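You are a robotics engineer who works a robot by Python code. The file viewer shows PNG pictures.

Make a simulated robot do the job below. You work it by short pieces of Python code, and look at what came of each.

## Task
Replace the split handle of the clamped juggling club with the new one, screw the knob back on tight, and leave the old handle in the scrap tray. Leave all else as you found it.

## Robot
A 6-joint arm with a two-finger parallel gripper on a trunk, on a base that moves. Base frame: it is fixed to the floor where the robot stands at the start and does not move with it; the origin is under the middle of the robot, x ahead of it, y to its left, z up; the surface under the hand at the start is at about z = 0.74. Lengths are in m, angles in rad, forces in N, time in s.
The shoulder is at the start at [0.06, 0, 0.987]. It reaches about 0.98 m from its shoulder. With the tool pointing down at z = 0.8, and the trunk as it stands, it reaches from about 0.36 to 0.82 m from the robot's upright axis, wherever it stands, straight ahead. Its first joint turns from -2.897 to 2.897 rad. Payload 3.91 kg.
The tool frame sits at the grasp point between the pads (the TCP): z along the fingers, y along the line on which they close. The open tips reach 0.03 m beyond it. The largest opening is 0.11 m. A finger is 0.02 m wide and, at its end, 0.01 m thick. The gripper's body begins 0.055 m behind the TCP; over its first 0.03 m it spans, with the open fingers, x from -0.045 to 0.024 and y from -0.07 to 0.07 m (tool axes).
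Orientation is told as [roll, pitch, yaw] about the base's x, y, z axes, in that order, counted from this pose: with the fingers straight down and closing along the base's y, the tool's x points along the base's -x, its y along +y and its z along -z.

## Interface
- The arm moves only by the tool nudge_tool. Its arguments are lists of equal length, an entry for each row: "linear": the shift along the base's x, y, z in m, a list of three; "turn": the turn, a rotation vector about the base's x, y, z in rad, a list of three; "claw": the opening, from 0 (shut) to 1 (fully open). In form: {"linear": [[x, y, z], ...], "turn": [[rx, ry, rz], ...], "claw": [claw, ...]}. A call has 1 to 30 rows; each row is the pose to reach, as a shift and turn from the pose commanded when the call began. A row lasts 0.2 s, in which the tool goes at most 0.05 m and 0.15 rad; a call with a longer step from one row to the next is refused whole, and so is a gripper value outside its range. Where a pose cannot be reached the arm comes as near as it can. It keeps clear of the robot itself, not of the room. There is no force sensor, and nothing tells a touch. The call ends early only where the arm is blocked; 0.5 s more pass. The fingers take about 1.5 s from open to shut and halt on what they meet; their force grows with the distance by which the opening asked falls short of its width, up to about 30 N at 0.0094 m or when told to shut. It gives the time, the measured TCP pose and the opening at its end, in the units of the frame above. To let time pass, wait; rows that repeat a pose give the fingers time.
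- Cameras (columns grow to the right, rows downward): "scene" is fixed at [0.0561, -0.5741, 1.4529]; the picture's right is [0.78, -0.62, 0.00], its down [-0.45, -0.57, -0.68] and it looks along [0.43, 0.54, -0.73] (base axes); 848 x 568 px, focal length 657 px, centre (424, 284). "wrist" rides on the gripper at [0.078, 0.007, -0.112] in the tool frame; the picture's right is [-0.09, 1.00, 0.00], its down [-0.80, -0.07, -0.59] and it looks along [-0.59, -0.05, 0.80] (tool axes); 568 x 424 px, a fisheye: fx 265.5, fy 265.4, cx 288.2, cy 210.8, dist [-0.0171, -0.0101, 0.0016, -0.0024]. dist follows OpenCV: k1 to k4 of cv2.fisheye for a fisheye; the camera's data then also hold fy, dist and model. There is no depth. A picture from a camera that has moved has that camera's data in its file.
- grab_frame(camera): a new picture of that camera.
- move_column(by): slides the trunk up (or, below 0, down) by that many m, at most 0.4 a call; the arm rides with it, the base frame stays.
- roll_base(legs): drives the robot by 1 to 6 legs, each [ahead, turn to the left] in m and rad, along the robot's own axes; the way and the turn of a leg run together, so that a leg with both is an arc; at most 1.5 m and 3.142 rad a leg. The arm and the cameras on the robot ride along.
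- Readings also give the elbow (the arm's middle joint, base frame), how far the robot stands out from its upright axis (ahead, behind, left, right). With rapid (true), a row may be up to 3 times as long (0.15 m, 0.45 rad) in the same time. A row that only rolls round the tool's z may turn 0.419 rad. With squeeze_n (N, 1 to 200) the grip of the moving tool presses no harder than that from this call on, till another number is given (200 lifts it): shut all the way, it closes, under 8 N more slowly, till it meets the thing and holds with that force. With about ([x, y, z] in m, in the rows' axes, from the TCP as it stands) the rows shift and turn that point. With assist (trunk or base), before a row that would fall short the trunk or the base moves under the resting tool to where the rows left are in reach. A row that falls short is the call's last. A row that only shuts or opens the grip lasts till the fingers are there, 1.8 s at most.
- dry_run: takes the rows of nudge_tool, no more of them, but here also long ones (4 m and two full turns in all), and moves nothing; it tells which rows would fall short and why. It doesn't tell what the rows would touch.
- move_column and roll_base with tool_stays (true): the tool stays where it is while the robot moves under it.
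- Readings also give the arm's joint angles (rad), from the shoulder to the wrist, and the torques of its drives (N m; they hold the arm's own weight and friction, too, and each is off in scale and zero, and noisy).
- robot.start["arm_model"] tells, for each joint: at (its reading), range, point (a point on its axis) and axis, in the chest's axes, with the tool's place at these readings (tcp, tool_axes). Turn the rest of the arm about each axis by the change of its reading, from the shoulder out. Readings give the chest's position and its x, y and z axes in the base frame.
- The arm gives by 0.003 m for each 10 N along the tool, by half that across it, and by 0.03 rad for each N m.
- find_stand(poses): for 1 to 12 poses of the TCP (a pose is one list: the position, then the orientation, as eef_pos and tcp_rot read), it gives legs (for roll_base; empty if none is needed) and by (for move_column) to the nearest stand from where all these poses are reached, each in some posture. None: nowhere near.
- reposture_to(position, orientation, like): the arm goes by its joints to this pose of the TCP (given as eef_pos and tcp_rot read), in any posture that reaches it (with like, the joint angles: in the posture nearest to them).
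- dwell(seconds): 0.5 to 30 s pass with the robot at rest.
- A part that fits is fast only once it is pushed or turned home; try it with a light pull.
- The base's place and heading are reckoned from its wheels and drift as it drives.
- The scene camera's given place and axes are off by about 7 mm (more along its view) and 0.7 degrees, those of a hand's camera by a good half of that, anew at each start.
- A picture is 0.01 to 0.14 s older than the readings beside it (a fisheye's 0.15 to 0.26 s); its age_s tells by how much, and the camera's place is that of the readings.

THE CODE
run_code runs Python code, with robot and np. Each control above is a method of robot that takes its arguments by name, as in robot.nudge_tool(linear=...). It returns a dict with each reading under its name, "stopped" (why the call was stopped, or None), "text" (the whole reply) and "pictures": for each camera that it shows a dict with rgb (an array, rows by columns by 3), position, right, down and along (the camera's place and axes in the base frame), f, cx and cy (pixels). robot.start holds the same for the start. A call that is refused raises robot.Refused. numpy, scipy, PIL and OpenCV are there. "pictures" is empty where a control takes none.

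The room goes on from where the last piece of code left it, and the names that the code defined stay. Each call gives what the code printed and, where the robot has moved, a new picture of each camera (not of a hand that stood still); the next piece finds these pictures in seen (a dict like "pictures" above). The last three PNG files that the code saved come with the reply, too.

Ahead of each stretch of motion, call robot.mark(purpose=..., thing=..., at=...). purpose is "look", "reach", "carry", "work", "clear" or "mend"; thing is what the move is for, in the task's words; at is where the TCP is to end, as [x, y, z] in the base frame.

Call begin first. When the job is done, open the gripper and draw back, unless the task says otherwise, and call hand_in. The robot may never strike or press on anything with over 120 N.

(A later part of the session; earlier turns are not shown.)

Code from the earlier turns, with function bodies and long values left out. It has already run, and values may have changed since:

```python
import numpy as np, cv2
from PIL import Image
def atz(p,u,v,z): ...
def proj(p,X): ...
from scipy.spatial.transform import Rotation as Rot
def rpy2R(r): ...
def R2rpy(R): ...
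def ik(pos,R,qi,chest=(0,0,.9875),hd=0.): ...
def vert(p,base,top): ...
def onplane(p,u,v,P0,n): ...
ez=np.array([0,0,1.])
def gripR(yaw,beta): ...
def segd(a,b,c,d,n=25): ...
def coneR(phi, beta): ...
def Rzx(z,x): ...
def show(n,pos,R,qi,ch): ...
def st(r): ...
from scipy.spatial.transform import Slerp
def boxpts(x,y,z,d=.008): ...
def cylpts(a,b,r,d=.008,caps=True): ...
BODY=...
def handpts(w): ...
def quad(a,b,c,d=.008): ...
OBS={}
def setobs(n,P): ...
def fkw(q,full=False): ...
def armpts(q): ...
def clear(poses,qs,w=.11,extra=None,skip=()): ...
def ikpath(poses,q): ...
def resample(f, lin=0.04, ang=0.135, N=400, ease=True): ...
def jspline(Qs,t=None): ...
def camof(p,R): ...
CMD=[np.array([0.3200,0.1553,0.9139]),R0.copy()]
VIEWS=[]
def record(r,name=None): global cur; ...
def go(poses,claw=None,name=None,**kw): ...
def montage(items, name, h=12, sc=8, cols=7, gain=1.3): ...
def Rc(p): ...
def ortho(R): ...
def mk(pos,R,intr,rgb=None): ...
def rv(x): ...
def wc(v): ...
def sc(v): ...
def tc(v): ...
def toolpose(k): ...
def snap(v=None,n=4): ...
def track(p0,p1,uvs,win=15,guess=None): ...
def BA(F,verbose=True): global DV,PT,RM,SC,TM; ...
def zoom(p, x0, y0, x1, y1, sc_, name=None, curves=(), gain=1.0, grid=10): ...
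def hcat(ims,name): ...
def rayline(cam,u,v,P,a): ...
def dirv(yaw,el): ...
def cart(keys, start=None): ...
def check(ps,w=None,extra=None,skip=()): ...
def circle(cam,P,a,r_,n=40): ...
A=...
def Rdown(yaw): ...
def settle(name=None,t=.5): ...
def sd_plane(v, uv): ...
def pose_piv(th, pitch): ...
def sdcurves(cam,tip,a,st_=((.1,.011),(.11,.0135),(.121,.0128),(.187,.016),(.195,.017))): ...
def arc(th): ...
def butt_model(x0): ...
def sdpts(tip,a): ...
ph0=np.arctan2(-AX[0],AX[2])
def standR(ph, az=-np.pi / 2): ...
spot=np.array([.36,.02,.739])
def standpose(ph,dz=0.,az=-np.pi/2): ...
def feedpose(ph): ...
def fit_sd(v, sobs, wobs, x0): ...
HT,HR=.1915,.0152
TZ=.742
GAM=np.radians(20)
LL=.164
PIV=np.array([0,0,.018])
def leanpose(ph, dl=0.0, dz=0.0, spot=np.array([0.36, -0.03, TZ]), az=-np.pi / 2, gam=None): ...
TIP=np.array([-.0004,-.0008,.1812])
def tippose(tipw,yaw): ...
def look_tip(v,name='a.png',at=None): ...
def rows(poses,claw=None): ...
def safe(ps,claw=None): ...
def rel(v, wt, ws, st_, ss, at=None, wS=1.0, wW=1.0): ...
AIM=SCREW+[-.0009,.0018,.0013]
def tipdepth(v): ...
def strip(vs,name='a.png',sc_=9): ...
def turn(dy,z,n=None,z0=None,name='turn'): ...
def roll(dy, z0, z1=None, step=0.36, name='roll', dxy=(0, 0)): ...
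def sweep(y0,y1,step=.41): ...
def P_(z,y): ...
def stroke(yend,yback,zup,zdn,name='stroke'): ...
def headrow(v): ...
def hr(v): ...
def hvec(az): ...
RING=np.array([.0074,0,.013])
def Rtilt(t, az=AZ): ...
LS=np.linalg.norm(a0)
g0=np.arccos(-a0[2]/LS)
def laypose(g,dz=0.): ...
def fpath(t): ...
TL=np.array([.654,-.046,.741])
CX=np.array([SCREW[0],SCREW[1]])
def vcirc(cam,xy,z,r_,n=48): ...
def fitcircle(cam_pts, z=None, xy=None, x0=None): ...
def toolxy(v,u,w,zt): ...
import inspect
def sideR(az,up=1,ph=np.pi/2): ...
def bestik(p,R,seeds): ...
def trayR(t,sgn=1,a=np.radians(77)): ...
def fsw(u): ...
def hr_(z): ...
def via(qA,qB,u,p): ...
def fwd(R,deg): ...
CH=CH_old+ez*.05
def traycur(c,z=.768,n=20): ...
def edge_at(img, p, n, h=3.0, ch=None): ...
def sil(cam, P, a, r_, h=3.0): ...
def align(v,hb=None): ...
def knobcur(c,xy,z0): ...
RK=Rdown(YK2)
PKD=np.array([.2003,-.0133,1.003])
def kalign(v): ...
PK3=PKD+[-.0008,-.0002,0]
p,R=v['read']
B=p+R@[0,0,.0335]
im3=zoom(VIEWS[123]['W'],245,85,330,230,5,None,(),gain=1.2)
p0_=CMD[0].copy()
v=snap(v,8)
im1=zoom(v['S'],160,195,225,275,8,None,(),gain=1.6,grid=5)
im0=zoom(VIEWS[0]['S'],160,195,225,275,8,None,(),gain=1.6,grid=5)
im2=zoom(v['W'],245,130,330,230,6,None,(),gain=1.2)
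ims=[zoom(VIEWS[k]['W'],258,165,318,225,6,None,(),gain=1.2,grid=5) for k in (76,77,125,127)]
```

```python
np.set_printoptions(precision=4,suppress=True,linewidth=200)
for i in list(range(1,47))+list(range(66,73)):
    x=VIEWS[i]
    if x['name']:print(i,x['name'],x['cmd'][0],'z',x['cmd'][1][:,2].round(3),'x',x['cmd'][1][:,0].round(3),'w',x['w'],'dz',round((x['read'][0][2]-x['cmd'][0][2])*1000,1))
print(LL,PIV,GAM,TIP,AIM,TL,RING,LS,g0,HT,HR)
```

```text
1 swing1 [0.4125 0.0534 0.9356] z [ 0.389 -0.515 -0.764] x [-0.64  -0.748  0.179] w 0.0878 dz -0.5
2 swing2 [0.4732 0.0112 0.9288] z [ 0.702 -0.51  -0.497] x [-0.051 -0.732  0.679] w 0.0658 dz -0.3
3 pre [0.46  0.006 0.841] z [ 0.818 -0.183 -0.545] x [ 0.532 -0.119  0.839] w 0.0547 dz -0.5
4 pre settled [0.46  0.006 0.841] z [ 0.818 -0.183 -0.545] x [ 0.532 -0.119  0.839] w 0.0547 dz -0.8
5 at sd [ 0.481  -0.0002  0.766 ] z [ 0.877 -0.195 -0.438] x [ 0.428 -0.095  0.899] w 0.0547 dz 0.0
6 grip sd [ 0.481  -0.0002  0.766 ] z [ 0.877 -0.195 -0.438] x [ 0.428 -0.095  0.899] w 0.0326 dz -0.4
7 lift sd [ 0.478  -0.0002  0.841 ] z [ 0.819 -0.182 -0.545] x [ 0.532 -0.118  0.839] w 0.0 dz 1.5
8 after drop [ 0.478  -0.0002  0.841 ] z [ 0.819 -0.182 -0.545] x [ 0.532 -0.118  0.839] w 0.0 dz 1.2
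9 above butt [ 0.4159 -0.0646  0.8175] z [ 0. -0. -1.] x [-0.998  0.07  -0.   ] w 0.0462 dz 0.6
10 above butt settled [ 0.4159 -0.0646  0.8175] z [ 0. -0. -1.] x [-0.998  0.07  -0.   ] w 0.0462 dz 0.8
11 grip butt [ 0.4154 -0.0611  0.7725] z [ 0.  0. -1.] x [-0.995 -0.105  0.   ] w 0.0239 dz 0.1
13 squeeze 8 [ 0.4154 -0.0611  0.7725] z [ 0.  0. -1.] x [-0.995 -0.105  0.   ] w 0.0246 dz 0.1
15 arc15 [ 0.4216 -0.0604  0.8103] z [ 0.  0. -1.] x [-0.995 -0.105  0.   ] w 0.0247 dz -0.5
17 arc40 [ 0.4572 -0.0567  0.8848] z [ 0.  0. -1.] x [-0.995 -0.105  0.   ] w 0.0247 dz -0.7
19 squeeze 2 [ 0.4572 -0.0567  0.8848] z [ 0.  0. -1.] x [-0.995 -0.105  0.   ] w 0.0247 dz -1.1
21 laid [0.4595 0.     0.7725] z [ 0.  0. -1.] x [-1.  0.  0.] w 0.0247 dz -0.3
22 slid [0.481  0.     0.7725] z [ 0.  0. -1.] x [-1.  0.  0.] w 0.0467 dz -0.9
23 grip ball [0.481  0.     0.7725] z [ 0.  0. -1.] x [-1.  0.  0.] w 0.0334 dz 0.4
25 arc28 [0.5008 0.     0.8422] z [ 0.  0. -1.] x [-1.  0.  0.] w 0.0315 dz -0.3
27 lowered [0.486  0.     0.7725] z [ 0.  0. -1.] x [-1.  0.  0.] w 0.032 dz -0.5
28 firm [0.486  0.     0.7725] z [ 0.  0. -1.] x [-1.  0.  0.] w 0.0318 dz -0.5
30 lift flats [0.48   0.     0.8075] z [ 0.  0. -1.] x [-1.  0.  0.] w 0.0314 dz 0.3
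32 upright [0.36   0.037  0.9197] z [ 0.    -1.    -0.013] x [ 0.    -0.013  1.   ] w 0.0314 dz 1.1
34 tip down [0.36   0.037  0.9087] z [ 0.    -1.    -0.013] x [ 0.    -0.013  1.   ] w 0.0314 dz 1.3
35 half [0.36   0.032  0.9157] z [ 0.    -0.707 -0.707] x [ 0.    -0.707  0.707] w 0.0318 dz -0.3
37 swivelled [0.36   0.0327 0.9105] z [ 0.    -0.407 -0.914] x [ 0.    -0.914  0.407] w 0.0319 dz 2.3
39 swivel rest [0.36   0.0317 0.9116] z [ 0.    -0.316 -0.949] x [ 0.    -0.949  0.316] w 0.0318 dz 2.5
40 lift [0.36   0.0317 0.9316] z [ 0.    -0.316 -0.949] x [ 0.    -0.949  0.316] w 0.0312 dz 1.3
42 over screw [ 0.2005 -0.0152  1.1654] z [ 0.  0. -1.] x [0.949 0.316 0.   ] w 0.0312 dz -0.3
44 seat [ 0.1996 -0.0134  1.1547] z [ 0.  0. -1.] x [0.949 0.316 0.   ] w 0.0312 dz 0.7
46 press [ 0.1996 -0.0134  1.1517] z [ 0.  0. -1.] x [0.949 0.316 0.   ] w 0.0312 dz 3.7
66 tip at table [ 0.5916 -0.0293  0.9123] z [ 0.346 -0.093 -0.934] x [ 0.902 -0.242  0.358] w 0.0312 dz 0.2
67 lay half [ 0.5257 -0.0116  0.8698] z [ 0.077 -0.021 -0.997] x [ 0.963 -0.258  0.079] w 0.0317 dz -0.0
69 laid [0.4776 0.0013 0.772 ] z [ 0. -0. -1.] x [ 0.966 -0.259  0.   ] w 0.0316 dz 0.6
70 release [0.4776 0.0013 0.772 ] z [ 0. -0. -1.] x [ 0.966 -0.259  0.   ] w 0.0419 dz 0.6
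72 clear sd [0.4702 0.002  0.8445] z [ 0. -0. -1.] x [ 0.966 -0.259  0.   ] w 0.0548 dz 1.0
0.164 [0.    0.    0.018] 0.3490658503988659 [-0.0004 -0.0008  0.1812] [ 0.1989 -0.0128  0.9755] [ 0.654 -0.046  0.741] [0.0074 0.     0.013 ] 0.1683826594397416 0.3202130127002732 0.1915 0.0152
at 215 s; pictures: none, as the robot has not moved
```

```python
ks=(28,31,33,34,36,38,39,41)
A=[zoom(VIEWS[k]['S'],300,60,520,340,1.0,grid=0,gain=1.3) for k in ks];B=[zoom(VIEWS[k]['W'],200,60,380,260,1.22,grid=0,gain=1.2) for k in ks]
M=Image.new('RGB',(sum(i.width+4 for i in A),A[0].height+B[0].height+4));x=0
for a_,b_ in zip(A,B):M.paste(a_,(x,0));M.paste(b_,(x,A[0].height+4));x+=a_.width+4
M.save('old_sw.png')
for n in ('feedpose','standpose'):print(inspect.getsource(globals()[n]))
print(TZ,spot,ph0)
import glob;print([x for x in glob.glob('/workdir/runs/start0/*') if not x.endswith('.png')][:20])
```

```text
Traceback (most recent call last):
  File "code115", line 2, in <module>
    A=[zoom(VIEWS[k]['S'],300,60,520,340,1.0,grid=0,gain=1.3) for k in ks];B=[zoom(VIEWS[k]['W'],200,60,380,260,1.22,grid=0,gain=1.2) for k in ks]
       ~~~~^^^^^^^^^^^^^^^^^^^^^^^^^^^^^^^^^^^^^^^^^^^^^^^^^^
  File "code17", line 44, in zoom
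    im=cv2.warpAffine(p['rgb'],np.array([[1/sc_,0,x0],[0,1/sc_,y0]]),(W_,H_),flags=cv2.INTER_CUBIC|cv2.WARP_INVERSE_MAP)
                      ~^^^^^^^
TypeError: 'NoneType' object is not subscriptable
at 215 s; pictures: none, as the robot has not moved
```

```python
ks=[k for k in (29,31,33,34,36,38,39,41) if VIEWS[k]['S'] is not None and VIEWS[k]['W'] is not None];print(ks)
A=[zoom(VIEWS[k]['S'],260,60,480,340,1.0,grid=0,gain=1.3) for k in ks];B=[zoom(VIEWS[k]['W'],200,60,380,260,1.22,grid=0,gain=1.2) for k in ks]
M=Image.new('RGB',(sum(i.width+4 for i in A),A[0].height+B[0].height+4));x=0
for a_,b_ in zip(A,B):M.paste(a_,(x,0));M.paste(b_,(x,A[0].height+4));x+=a_.width+4
M.save('old_sw.png')
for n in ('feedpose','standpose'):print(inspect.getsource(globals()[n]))
print(TZ,spot,ph0)
import linecache
names=sorted([k for k in linecache.cache if k.startswith('code')],key=lambda s_:int(s_[4:]));print(names)
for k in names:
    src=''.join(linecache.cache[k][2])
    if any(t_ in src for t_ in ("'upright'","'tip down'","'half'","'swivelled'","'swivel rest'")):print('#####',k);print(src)
```

```text
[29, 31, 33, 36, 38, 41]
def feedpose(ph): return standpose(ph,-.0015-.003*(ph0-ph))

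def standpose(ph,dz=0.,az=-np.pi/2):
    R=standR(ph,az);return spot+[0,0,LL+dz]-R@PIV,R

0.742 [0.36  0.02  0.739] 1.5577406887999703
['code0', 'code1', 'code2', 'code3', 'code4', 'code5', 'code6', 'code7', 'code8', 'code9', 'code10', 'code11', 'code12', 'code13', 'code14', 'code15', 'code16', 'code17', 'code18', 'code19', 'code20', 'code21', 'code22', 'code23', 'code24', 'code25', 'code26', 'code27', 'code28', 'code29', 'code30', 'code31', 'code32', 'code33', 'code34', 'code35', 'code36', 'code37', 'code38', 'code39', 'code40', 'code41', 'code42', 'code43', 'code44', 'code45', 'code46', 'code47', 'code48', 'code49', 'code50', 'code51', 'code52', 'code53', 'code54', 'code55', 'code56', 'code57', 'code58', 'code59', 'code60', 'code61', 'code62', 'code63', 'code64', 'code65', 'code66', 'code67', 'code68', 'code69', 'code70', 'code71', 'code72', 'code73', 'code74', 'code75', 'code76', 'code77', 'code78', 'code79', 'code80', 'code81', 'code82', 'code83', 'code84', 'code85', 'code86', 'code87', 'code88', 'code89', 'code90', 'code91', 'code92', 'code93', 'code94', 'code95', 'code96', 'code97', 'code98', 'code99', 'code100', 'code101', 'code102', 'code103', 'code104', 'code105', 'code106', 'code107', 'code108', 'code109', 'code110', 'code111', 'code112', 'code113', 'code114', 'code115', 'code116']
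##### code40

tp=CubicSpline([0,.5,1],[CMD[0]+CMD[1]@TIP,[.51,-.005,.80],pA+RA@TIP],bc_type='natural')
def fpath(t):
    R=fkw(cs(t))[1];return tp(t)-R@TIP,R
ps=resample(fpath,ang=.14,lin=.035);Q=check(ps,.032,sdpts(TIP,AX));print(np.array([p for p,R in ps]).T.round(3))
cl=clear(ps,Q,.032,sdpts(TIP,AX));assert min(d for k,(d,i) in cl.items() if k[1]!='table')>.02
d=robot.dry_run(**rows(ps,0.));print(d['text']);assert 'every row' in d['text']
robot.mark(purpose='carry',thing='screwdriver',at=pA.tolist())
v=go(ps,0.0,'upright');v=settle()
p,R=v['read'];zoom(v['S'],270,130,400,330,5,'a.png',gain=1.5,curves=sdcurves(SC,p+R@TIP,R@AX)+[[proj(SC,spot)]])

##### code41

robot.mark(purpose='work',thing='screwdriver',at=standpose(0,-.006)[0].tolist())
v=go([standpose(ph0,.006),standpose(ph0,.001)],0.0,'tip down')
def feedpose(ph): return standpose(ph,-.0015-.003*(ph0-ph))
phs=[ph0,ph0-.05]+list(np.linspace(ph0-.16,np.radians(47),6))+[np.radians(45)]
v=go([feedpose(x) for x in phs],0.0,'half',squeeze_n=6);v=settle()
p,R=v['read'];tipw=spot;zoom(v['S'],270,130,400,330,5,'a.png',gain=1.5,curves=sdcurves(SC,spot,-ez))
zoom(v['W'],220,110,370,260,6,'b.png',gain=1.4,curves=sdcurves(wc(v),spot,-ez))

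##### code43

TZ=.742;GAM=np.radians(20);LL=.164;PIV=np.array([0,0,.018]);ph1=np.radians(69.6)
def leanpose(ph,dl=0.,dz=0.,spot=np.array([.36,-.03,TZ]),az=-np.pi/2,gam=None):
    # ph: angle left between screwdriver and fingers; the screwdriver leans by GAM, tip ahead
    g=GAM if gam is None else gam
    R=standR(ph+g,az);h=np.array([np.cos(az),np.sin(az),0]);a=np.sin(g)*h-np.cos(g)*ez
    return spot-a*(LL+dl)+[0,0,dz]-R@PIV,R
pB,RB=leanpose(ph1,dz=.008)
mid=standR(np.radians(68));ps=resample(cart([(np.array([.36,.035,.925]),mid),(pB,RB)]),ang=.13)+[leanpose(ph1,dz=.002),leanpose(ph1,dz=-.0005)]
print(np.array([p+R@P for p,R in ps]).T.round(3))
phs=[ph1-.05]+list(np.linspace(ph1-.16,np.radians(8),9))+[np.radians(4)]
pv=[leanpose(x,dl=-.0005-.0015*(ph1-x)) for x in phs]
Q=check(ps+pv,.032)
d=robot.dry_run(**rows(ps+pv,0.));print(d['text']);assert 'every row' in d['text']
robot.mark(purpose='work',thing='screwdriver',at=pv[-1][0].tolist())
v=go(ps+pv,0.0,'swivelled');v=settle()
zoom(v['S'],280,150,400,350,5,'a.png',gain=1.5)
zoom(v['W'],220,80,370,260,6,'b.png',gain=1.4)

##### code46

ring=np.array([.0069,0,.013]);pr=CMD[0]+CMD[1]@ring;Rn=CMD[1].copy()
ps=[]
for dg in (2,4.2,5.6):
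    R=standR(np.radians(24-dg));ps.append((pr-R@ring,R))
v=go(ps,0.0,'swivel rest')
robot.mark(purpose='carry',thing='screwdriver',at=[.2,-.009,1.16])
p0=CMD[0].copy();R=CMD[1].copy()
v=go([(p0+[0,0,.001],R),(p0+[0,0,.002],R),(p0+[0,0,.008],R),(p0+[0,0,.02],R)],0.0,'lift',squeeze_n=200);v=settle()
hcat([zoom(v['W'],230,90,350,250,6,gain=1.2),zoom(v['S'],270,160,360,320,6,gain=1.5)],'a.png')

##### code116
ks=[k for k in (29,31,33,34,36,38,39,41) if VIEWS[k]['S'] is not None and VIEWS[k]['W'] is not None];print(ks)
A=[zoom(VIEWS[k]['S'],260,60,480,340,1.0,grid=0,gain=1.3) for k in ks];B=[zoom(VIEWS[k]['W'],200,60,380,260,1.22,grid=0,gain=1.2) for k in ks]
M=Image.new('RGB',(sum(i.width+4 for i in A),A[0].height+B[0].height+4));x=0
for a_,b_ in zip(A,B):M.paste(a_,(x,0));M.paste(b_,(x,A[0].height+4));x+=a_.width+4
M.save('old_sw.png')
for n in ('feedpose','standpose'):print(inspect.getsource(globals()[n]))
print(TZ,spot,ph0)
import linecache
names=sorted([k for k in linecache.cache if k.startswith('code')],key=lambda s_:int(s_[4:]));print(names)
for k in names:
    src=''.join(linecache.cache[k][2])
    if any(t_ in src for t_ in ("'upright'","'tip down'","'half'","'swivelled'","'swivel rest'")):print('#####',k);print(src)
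at 215 s; pictures: old_sw.png
```

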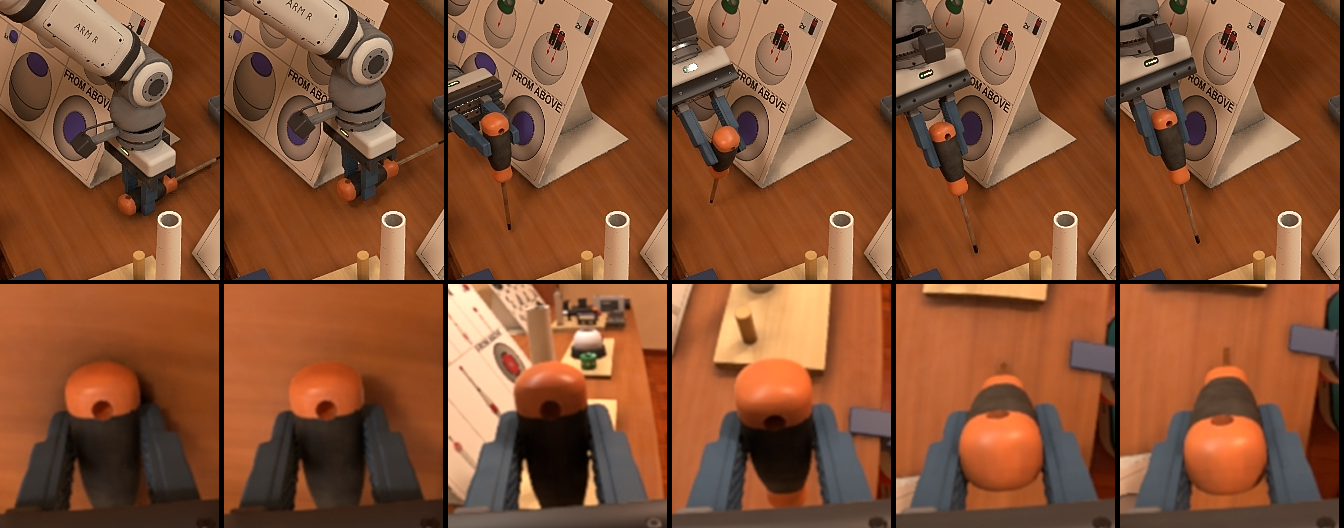

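```python
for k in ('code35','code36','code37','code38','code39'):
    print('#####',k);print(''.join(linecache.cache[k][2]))
v=VIEWS[-1]
tipS=atz(SC,496.3,234.3,.7425);print(tipS)
aS=np.array([np.cos(np.radians(-14.5)),np.sin(np.radians(-14.5)),-.082]);aS/=np.linalg.norm(aS)
im1=zoom(v['S'],365,222,505,282,9,None,sdcurves(SC,tipS,aS),gain=1.6,grid=5)
im0=zoom(VIEWS[0]['S'],365,222,505,282,9,None,(),gain=1.6,grid=5)
M=Image.new('RGB',(im1.width,im1.height*2));M.paste(im1,(0,0));M.paste(im0,(0,im1.height));M.save('sd127.png')
hcat([zoom(VIEWS[104]['W'],420,115,490,245,6,None,sdcurves(wc(VIEWS[104]),tipS,aS),gain=1.3),zoom(VIEWS[100]['W'],10,205,190,300,6,None,sdcurves(wc(VIEWS[100]),tipS,aS),gain=1.5)],'sd127b.png')
```

```text
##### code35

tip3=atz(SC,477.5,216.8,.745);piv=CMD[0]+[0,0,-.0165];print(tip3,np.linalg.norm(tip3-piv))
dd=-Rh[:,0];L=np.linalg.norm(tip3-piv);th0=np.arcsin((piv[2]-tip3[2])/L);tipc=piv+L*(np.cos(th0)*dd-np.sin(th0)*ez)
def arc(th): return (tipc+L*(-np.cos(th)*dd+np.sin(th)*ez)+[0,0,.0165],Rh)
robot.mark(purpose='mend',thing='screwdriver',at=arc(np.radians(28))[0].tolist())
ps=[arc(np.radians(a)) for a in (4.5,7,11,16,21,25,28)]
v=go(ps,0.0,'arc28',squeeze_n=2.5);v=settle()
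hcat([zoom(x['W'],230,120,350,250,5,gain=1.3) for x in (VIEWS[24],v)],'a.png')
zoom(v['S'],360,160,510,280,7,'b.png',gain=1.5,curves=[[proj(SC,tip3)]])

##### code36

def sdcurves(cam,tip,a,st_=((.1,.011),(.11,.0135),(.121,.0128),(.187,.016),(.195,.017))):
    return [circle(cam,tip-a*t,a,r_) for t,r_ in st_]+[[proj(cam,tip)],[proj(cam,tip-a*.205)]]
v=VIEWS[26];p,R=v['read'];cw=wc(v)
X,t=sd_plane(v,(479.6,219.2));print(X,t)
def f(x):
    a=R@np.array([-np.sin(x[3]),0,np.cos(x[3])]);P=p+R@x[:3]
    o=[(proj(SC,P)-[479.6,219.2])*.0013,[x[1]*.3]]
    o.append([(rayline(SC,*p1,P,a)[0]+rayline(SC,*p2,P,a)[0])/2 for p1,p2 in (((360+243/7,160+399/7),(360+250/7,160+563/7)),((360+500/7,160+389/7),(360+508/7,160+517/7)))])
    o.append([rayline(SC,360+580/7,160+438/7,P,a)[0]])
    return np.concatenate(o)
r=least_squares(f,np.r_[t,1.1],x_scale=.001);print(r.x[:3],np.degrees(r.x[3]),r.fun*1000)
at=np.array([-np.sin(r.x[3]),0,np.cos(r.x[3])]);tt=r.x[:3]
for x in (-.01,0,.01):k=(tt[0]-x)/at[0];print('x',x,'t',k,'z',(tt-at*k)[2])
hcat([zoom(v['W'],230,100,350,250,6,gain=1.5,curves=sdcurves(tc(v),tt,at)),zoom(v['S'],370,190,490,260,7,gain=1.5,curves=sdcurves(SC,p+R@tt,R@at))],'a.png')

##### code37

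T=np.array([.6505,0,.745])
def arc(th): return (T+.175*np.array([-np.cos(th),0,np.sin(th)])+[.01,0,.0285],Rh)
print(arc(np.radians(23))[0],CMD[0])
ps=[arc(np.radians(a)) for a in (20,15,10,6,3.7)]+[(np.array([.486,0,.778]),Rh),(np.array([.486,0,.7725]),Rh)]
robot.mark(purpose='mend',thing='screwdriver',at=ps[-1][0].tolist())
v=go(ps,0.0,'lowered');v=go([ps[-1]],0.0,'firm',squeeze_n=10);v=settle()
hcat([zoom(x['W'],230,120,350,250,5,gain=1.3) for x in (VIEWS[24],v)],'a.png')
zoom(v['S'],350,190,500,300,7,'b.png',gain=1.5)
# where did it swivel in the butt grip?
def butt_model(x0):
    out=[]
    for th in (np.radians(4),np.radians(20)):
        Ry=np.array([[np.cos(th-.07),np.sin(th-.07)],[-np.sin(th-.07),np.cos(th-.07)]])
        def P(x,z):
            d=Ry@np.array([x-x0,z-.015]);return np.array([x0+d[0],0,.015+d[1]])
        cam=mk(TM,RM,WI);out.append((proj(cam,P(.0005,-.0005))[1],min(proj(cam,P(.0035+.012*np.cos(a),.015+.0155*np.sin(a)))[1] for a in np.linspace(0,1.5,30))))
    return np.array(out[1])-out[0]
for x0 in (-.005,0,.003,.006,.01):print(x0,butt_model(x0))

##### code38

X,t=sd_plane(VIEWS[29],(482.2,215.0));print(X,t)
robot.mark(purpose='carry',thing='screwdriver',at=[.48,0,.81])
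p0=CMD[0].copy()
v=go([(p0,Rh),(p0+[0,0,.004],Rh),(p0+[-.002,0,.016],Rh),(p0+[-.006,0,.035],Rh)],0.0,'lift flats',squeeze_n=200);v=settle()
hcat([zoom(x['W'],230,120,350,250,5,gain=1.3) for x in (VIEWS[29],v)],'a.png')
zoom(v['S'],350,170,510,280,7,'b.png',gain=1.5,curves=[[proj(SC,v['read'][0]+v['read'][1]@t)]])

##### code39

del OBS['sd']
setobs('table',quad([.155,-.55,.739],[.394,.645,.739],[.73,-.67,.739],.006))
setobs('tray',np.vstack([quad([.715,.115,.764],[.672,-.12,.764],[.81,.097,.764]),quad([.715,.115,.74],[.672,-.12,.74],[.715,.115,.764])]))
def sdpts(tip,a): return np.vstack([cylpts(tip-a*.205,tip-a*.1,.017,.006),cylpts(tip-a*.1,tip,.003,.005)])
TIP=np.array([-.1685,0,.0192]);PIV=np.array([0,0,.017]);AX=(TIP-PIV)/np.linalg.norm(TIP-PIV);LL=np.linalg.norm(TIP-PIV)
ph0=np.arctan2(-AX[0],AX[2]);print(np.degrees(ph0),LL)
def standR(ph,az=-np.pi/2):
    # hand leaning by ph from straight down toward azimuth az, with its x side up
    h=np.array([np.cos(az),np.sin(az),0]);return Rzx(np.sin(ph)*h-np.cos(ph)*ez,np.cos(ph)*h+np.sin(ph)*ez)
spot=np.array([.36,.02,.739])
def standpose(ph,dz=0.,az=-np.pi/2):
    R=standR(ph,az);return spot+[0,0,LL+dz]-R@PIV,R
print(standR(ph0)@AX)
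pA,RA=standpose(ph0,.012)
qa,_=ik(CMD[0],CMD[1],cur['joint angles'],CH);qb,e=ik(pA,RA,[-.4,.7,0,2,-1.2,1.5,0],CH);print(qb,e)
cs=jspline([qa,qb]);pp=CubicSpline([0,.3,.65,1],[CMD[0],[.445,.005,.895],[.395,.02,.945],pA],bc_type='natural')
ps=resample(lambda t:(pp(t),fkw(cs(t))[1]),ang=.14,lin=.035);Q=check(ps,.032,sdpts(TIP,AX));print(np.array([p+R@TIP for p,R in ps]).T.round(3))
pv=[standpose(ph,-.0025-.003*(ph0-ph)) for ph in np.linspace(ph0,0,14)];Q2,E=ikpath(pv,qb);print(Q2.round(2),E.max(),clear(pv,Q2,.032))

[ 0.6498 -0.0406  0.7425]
at 215 s; pictures: sd127.png, sd127b.png
```

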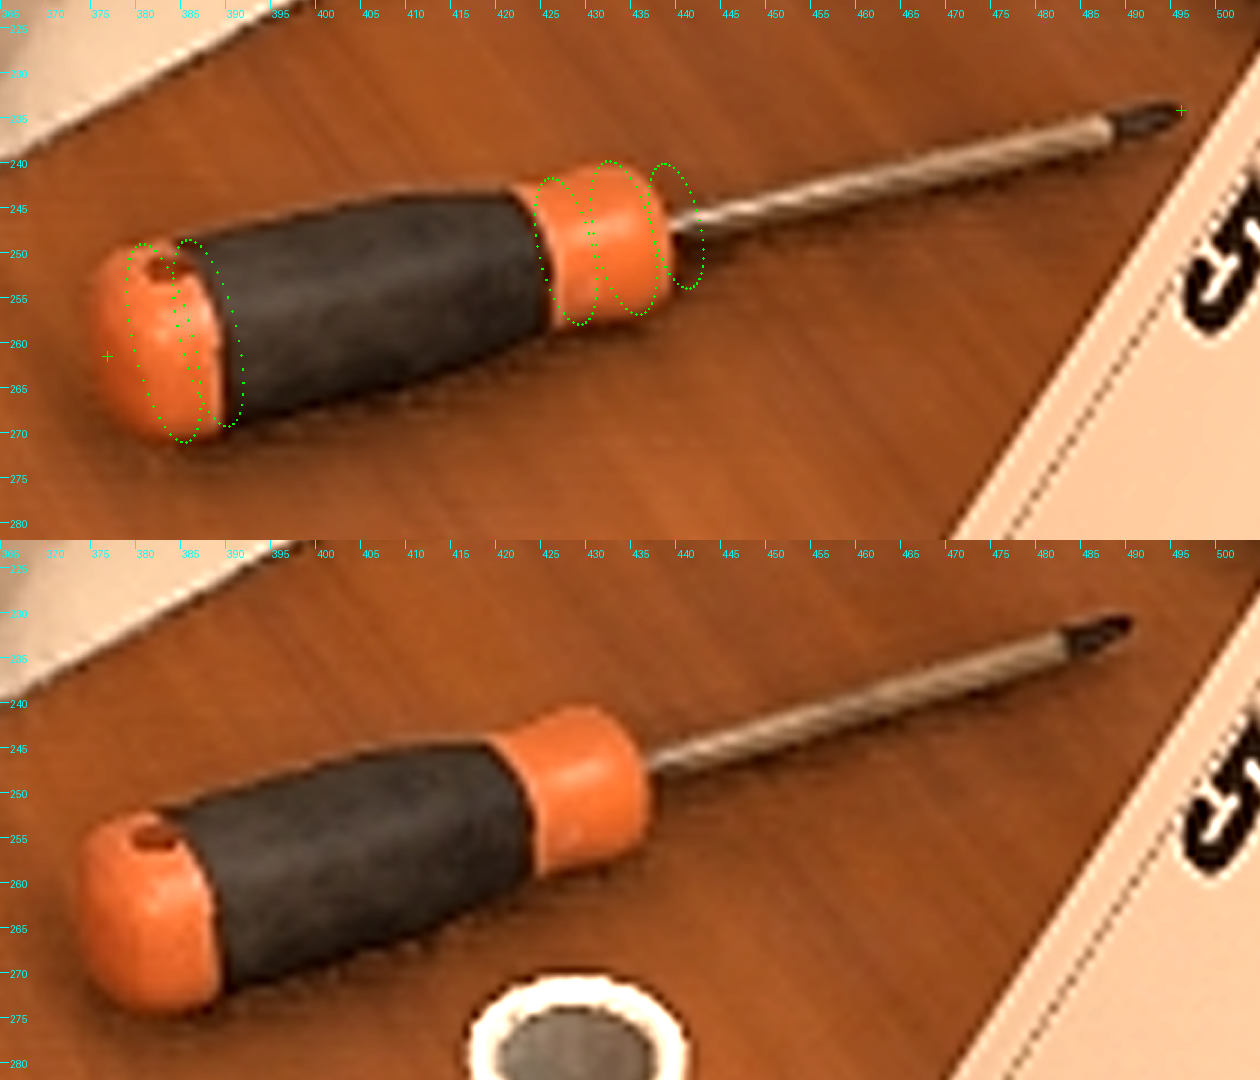

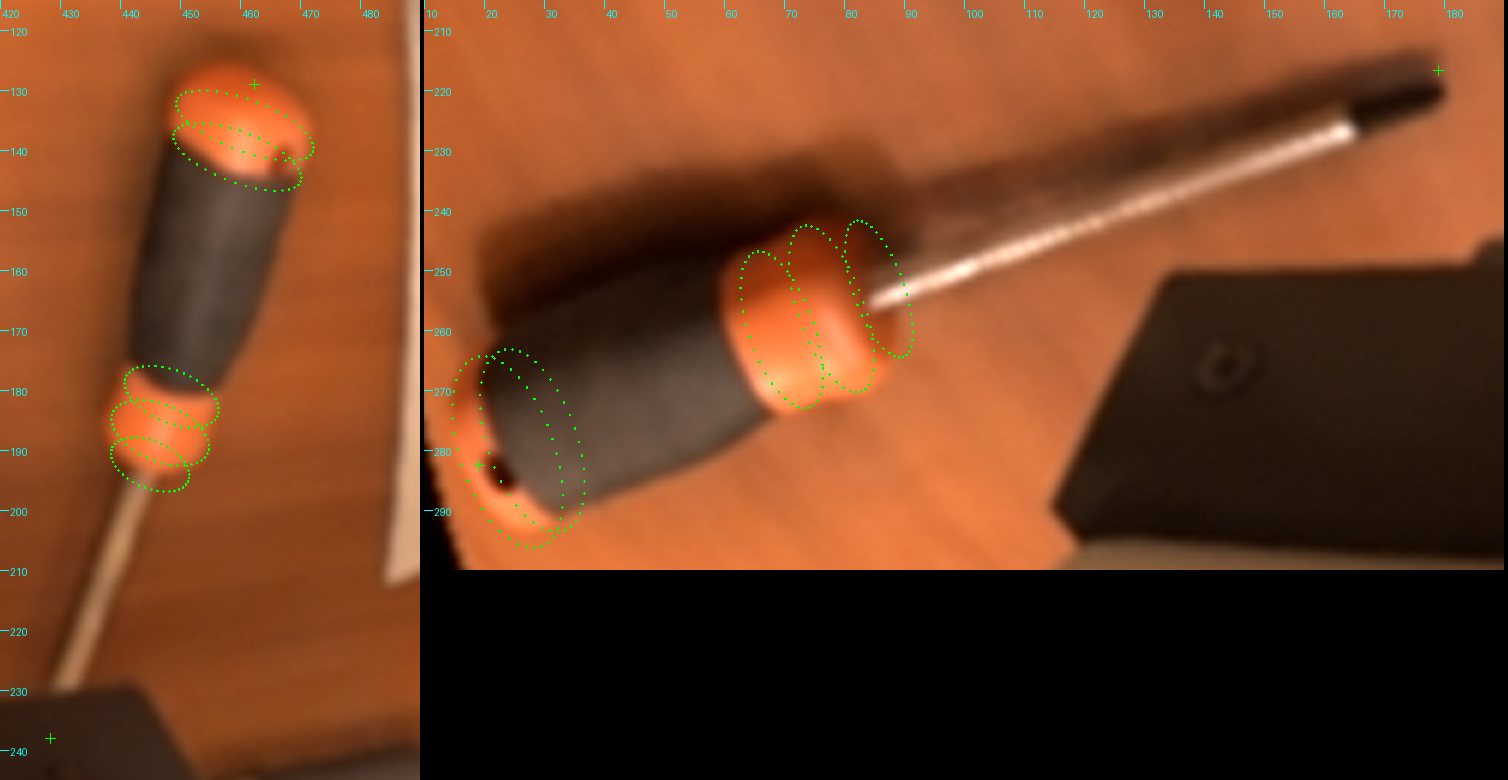

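```python
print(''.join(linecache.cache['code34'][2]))
ks=[k for k in (71,72,74,89,95,100,104) if VIEWS[k]['W'] is not None]
hole0=tipS-aS*.1935+ez*.0152
montage([(str(k),VIEWS[k]['W'],*proj(wc(VIEWS[k]),hole0)) for k in ks]+[('S',VIEWS[-1]['S'],*proj(SC,hole0))],'holes.png',h=22,sc=8,cols=4,gain=1.3)
hcat([zoom(VIEWS[k]['W'],235,110,345,250,4,None,(),gain=1.3) for k in (24,31,71) ],'refs.png')
```

```text
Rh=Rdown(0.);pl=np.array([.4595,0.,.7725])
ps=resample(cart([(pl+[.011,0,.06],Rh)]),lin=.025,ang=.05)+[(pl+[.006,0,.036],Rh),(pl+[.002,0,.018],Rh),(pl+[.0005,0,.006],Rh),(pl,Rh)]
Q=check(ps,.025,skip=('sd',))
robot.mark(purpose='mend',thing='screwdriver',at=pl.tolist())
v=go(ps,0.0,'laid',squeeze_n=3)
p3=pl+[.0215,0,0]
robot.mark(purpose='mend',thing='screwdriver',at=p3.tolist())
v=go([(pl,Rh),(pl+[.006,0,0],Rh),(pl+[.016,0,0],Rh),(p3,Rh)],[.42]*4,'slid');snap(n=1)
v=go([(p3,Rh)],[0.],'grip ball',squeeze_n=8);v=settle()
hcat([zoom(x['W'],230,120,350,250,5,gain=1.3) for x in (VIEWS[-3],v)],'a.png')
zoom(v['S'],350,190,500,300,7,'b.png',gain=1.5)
at 215 s; pictures: holes.png, refs.png
```

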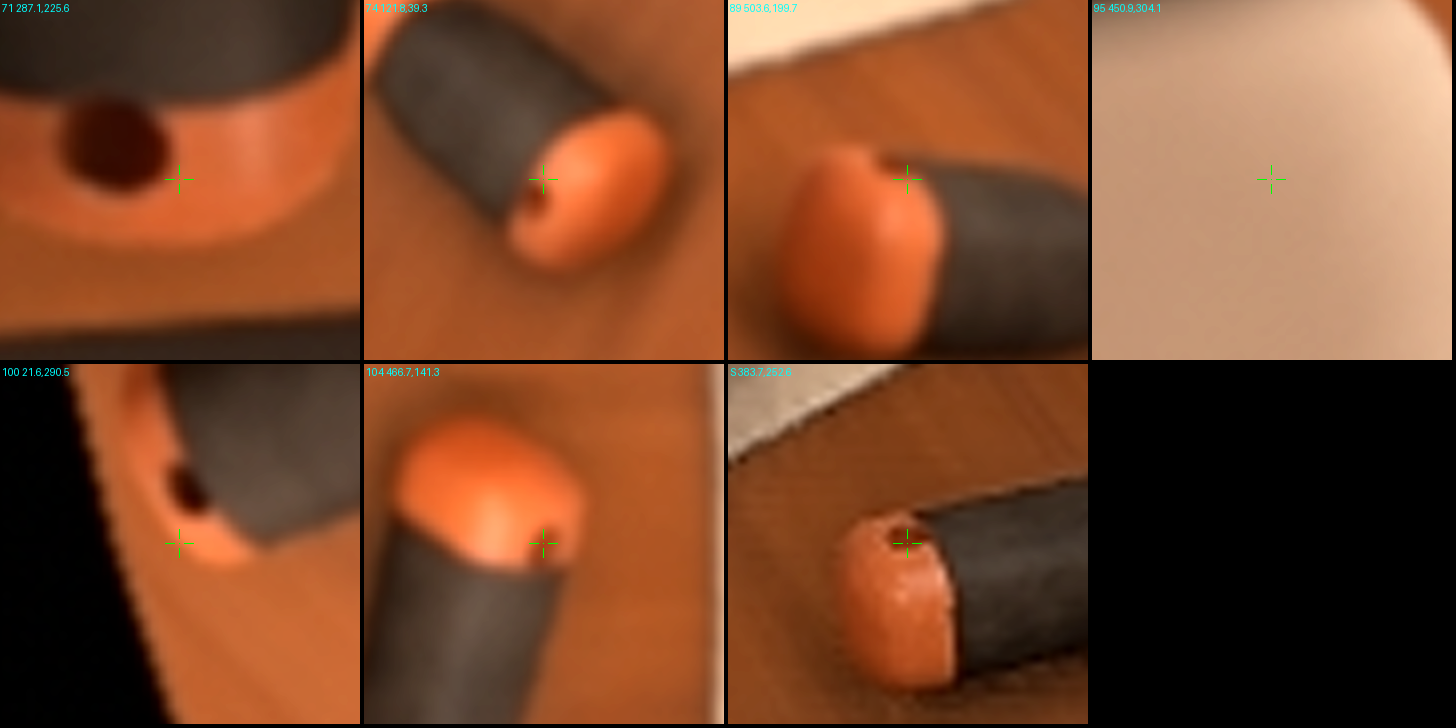

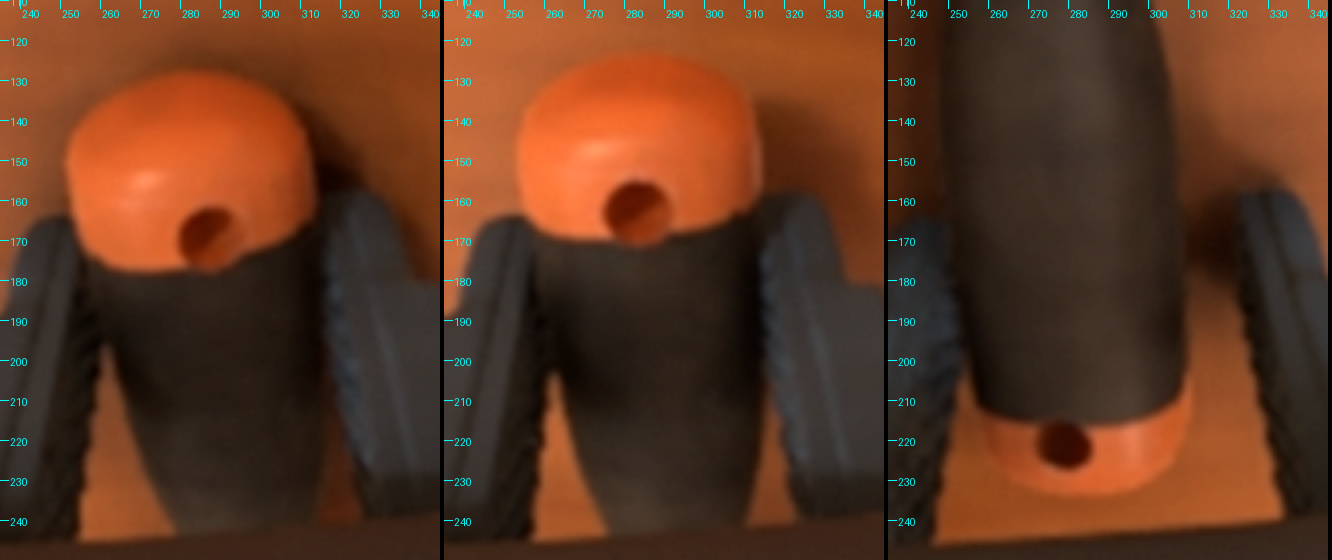

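```python
print(BODY.min(0),BODY.max(0))
for z0,z1 in ((-.06,-.05),(-.07,-.06),(-.085,-.07),(-.1,-.085),(-.12,-.1),(-.15,-.12),(-.2,-.15)):
    m=(BODY[:,2]>=z0)&(BODY[:,2]<z1)
    if m.any():print(z0,z1,BODY[m].min(0)[:2],BODY[m].max(0)[:2])
SAZ=np.radians(-14.5);RC=np.array([.484,.002,.7565])
def sdgrip(roll_,pitch,dep=.021,flip=False):
    d=hvec(SAZ);R=Rot.from_rotvec(-d*np.radians(roll_)).as_matrix()@Rot.from_rotvec(np.cross(ez,d)*-np.radians(pitch)).as_matrix()@Rdown(SAZ)
    return RC-R[:,2]*dep,R
for ro in (0,5,8):
    for pi_ in (0,8,15):
        p,R=sdgrip(ro,pi_);q,e=ik(p,R,[0,.8,0,1.5,0,.8,.2],CH);H=handpts(.044)@R.T+p
        print(ro,pi_,R[:,2].round(3),'low',H[:,2].min().round(4),clear([(p,R)],[q],.044))
for k in (23,69,70):print(k,clear([VIEWS[k]['read']],[VIEWS[k]['q']],.044))
cb=OBS['cardB'].data;m=cb[:,1]<.085;print(cb[m][::6])
```

```text
[-0.045 -0.052 -0.185] [ 0.11   0.052 -0.055]
-0.06 -0.05 [-0.045 -0.052] [0.024 0.052]
-0.07 -0.06 [-0.045 -0.052] [0.024 0.052]
-0.085 -0.07 [-0.045 -0.052] [0.024 0.052]
-0.1 -0.085 [-0.045 -0.052] [0.0358 0.052 ]
-0.12 -0.1 [-0.045  -0.0358] [0.11   0.0358]
-0.15 -0.12 [-0.045 -0.045] [0.11  0.045]
-0.2 -0.15 [-0.045 -0.045] [0.0448 0.045 ]
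0 0 [ 0.  0. -1.] low 0.7475 {('hand', 'board'): (0.083, 0), ('hand', 'cardA'): (0.087, 0), ('hand', 'cardB'): (0.023, 0), ('hand', 'table'): (0.009, 0), ('arm', 'cardB'): (0.049, 0)}
0 8 [ 0.135 -0.035 -0.99 ] low 0.7462 {('hand', 'board'): (0.083, 0), ('hand', 'cardA'): (0.093, 0), ('hand', 'cardB'): (0.023, 0), ('hand', 'table'): (0.007, 0), ('arm', 'cardB'): (0.072, 0)}
0 15 [ 0.251 -0.065 -0.966] low 0.7452 {('hand', 'board'): (0.083, 0), ('hand', 'cardA'): (0.093, 0), ('hand', 'cardB'): (0.023, 0), ('hand', 'table'): (0.006, 0), ('arm', 'cardB'): (0.097, 0)}
5 0 [-0.022 -0.084 -0.996] low 0.7446 {('hand', 'board'): (0.082, 0), ('hand', 'cardA'): (0.093, 0), ('hand', 'cardB'): (0.016, 0), ('hand', 'table'): (0.006, 0), ('arm', 'cardB'): (0.043, 0)}
5 8 [ 0.113 -0.118 -0.986] low 0.7433 {('hand', 'board'): (0.083, 0), ('hand', 'cardA'): (0.093, 0), ('hand', 'cardB'): (0.016, 0), ('hand', 'table'): (0.005, 0), ('arm', 'cardB'): (0.07, 0)}
5 15 [ 0.229 -0.146 -0.962] low 0.7423 {('hand', 'board'): (0.083, 0), ('hand', 'cardA'): (0.093, 0), ('hand', 'cardB'): (0.016, 0), ('hand', 'table'): (0.004, 0), ('arm', 'cardB'): (0.091, 0)}
8 0 [-0.035 -0.135 -0.99 ] low 0.7429 {('hand', 'board'): (0.082, 0), ('hand', 'cardA'): (0.093, 0), ('hand', 'cardB'): (0.012, 0), ('hand', 'table'): (0.004, 0), ('arm', 'cardB'): (0.041, 0)}
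8 8 [ 0.1   -0.168 -0.981] low 0.7416 {('hand', 'board'): (0.082, 0), ('hand', 'cardA'): (0.093, 0), ('hand', 'cardB'): (0.012, 0), ('hand', 'table'): (0.004, 0), ('arm', 'cardB'): (0.067, 0)}
8 15 [ 0.217 -0.195 -0.957] low 0.7406 {('hand', 'board'): (0.082, 0), ('hand', 'cardA'): (0.093, 0), ('hand', 'cardB'): (0.012, 0), ('hand', 'table'): (0.002, 0), ('arm', 'cardB'): (0.083, 0)}
23 {('hand', 'board'): (0.08, 0), ('hand', 'cardA'): (0.084, 0), ('hand', 'cardB'): (0.026, 0), ('hand', 'table'): (0.004, 0), ('arm', 'cardB'): (0.073, 0)}
69 {('hand', 'board'): (0.081, 0), ('hand', 'cardA'): (0.089, 0), ('hand', 'cardB'): (0.024, 0), ('hand', 'table'): (0.004, 0), ('arm', 'cardB'): (0.076, 0)}
70 {('hand', 'board'): (0.081, 0), ('hand', 'cardA'): (0.089, 0), ('hand', 'cardB'): (0.024, 0), ('hand', 'table'): (0.004, 0), ('arm', 'cardB'): (0.076, 0)}
[[0.4443 0.0747 0.743 ]
 [0.4679 0.0757 0.7842]
 [0.4916 0.0767 0.8254]
 [0.5152 0.0777 0.8666]
 [0.5388 0.0787 0.9078]
 [0.5625 0.0797 0.9491]
 [0.5861 0.0807 0.9903]
 [0.4559 0.0832 0.7636]
 [0.4795 0.0842 0.8048]
 [0.4522 0.075  0.744 ]
 [0.4996 0.0768 0.744 ]
 [0.5471 0.0787 0.744 ]
 [0.5945 0.0805 0.744 ]
 [0.4441 0.0827 0.744 ]
 [0.4915 0.0845 0.744 ]]
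at 215 s; pictures: none, as the robot has not moved
```

```python
c=tc(VIEWS[-1])
for uv in ((116,290),(133,252),(443,231),(466,273),(95,365),(494,343)):print(uv,onplane(c,*uv,np.array([.024,0,0]),np.array([1.,0,0])))
edge=[np.array([.4443,.0747,.743])+(np.array([.594,.081,1.004])-[.4443,.0747,.743])*s_ for s_ in np.linspace(0,1,25)]
ims=[zoom(VIEWS[104]['W'],470,90,568,300,3.5,None,[[proj(wc(VIEWS[104]),e) for e in edge]],gain=1.1,grid=20),zoom(VIEWS[92]['W'],430,20,550,230,3.5,None,[[proj(wc(VIEWS[92]),e) for e in edge]],gain=1.1,grid=20),zoom(VIEWS[-1]['S'],330,50,450,260,3.5,None,[[proj(SC,e) for e in edge]],gain=1.3,grid=20),zoom(VIEWS[24]['W'],400,0,568,300,2.4,None,[[proj(wc(VIEWS[24]),e) for e in edge]],gain=1.1,grid=20)]
hcat(ims,'cardB.png')
PIV=np.array([0,0,.021]);LL=.169;TZ=.7415
for g,ph in ((13,77),(20,77),(25,65),(30,60),(30,30),(30,0)):
    p,R=leanpose(np.radians(ph),gam=np.radians(g),spot=np.array([.36,-.04,TZ]));q,e=ik(p,R,[-.5,1,0,1.8,-1,1.5,0],CH);print(g,ph,p,q,round(e,5),clear([(p,R)],[q],.032))
```

```text
(116, 290) [ 0.024  -0.0518 -0.0741]
(133, 252) [ 0.024  -0.0526 -0.0569]
(443, 231) [ 0.024   0.0531 -0.0568]
(466, 273) [ 0.024   0.0527 -0.0752]
(95, 365) [ 0.024  -0.0486 -0.1006]
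(494, 343) [ 0.024   0.0515 -0.0986]
13 77 [0.36   0.019  0.9062] [-0.4491  0.9513  0.      1.8292 -1.1472  1.725  -0.3281] 0.0 {('hand', 'cardB'): (0.096, 0), ('arm', 'cardB'): (0.083, 0)}
20 77 [0.36   0.0386 0.8977] [-0.4804  1.0349  0.      1.768  -1.1517  1.8416 -0.3109] 0.0 {('hand', 'cardB'): (0.086, 0), ('hand', 'table'): (0.092, 0), ('arm', 'cardB'): (0.065, 0), ('arm', 'table'): (0.077, 0)}
25 65 [0.36   0.0524 0.8947] [-0.506   0.9942  0.      1.765  -1.0959  1.7528 -0.3384] 0.0 {('hand', 'cardB'): (0.09, 0), ('arm', 'cardB'): (0.076, 0), ('arm', 'table'): (0.098, 0)}
30 60 [0.36   0.0655 0.8879] [-0.5274  1.0167  0.      1.7353 -1.0766  1.7633 -0.3411] 0.0 {('hand', 'cardB'): (0.086, 0), ('arm', 'cardB'): (0.073, 0), ('arm', 'table'): (0.091, 0)}
30 30 [0.36   0.0627 0.8984] [-0.4772  0.7583  0.      1.8573 -0.9124  1.3361 -0.4765] 0.0 {}
30 0 [0.36  0.055 0.906] [-0.3262  0.5448  0.      1.9654 -0.6366  0.9219 -0.7782] 0.0 {}
at 215 s; pictures: cardB.png
```

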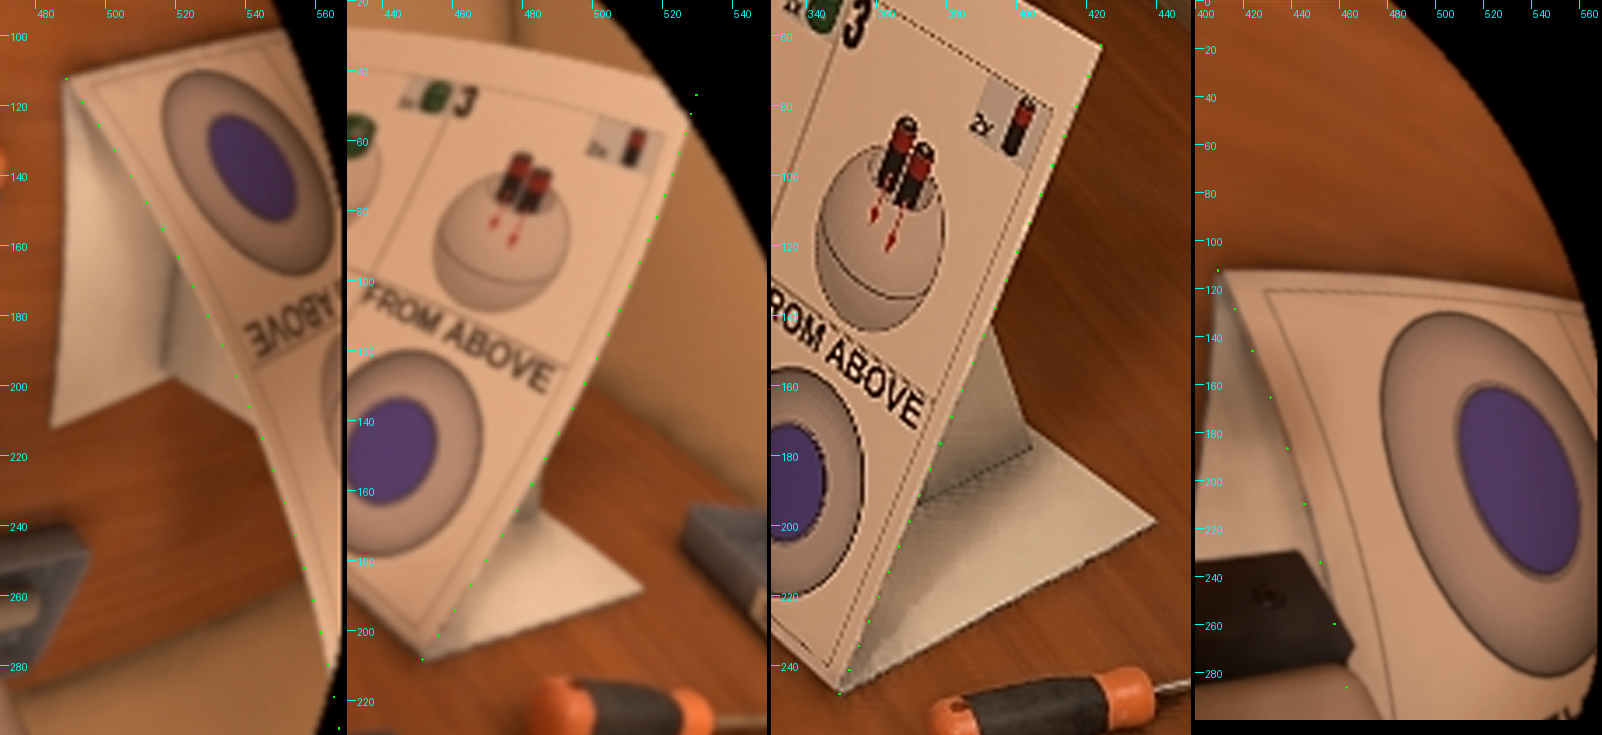

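```python
setobs('club',np.vstack([OBS['club'].data,cylpts([*CX,.9465],[*CX,.9712],.019,.005),cylpts([*CX,.97],[*CX,.979],.005,.003)]));OBS.pop('knob',None)
pk=CMD[0]+ez*.002;upK=pk+ez*.05
robot.mark(purpose='clear',thing='knob',at=[float(x) for x in upK])
v=go([(pk,RK),(pk,RK),(pk+ez*.016,RK),(upK,RK)],claw=[0.,.46,.48,.48],name='knob_left2',squeeze_n=200)
PS,RS=sdgrip(8,6)
sl3=Slerp([0,1],Rot.from_matrix([RK,RS]))
keys=[(np.array([.27,-.012,1.025]),sl3(.1).as_matrix()),(np.array([.41,-.008,.91]),sl3(.6).as_matrix()),(PS+[-.008,.001,.05],RS),(PS+[-.002,.001,.022],RS),(PS+[0,0,.007],RS)]
ps=resample(cart(keys),lin=.034)
check(ps,.048);safe(ps,.42)
robot.mark(purpose='reach',thing='screwdriver',at=[float(x) for x in PS])
v=go(ps,claw=.42,name='sd_pre');v=settle('sd_pre');v=snap(v,8)
print(hr(v),headrow(v))
hcat([zoom(v['W'],225,110,355,250,5,None,(),gain=1.3),zoom(VIEWS[31]['W'],225,110,355,250,5,None,(),gain=1.3)],'sd130.png')
```

```text
#128 knob_left2 t 217.3 stop None cmd [ 0.1995 -0.0135  1.029 ] err mm [-2.3 -1.2 -2.6] mrad [-2.2 -4.6  3. ] w 0.0525 q [0.051, -0.119, 0.0, 2.377, -0.002, 0.878, 0.197] tau [-0.03, -4.7, -0.26, -6.53, 0.02, 0.02, -0.01] chz 1.0361
rows 13 ikerr 0.0 qmin [-0.07 -0.07  0.    1.66 -0.31  0.58  0.21] qmax [ 0.04  0.87  0.    2.33 -0.01  0.88  0.56] maxstep [0.02 0.09 0.   0.08 0.05 0.04 0.05]
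{('hand', 'club'): (0.025, 0), ('hand', 'cardB'): (0.013, 12), ('hand', 'board'): (0.08, 12), ('hand', 'table'): (0.01, 12), ('arm', 'cardB'): (0.064, 12), ('hand', 'cardA'): (0.092, 12)}
every row is in reach
#129 sd_pre t 220.5 stop None cmd [0.4826 0.0054 0.7842] err mm [ 0.1 -1.2 -1.9] mrad [-0.2  5.9 -1.7] w 0.0458 q [-0.065, 0.869, 0.0, 1.658, -0.3, 0.583, 0.56] tau [-0.75, -18.35, -0.11, -5.41, -0.11, 0.0, 0.05] chz 1.0361
#130 sd_pre t 221.0 stop None cmd [0.4826 0.0054 0.7842] err mm [ 0.1 -1.2 -1.7] mrad [-0.2  5.9 -1.7] w 0.0458 q [-0.065, 0.867, 0.0, 1.66, -0.302, 0.583, 0.56] tau [-0.66, -18.07, 0.22, -4.88, 0.01, 0.04, -0.1] chz 1.0361
228.50306748466258 [(226.97, 188.7, 306), (229.83, 192.52, 283), (230.81, 189.59, 333), (235.01, 192.05, 726)]
at 221 s; pictures: scene, wrist, sd130.png
```

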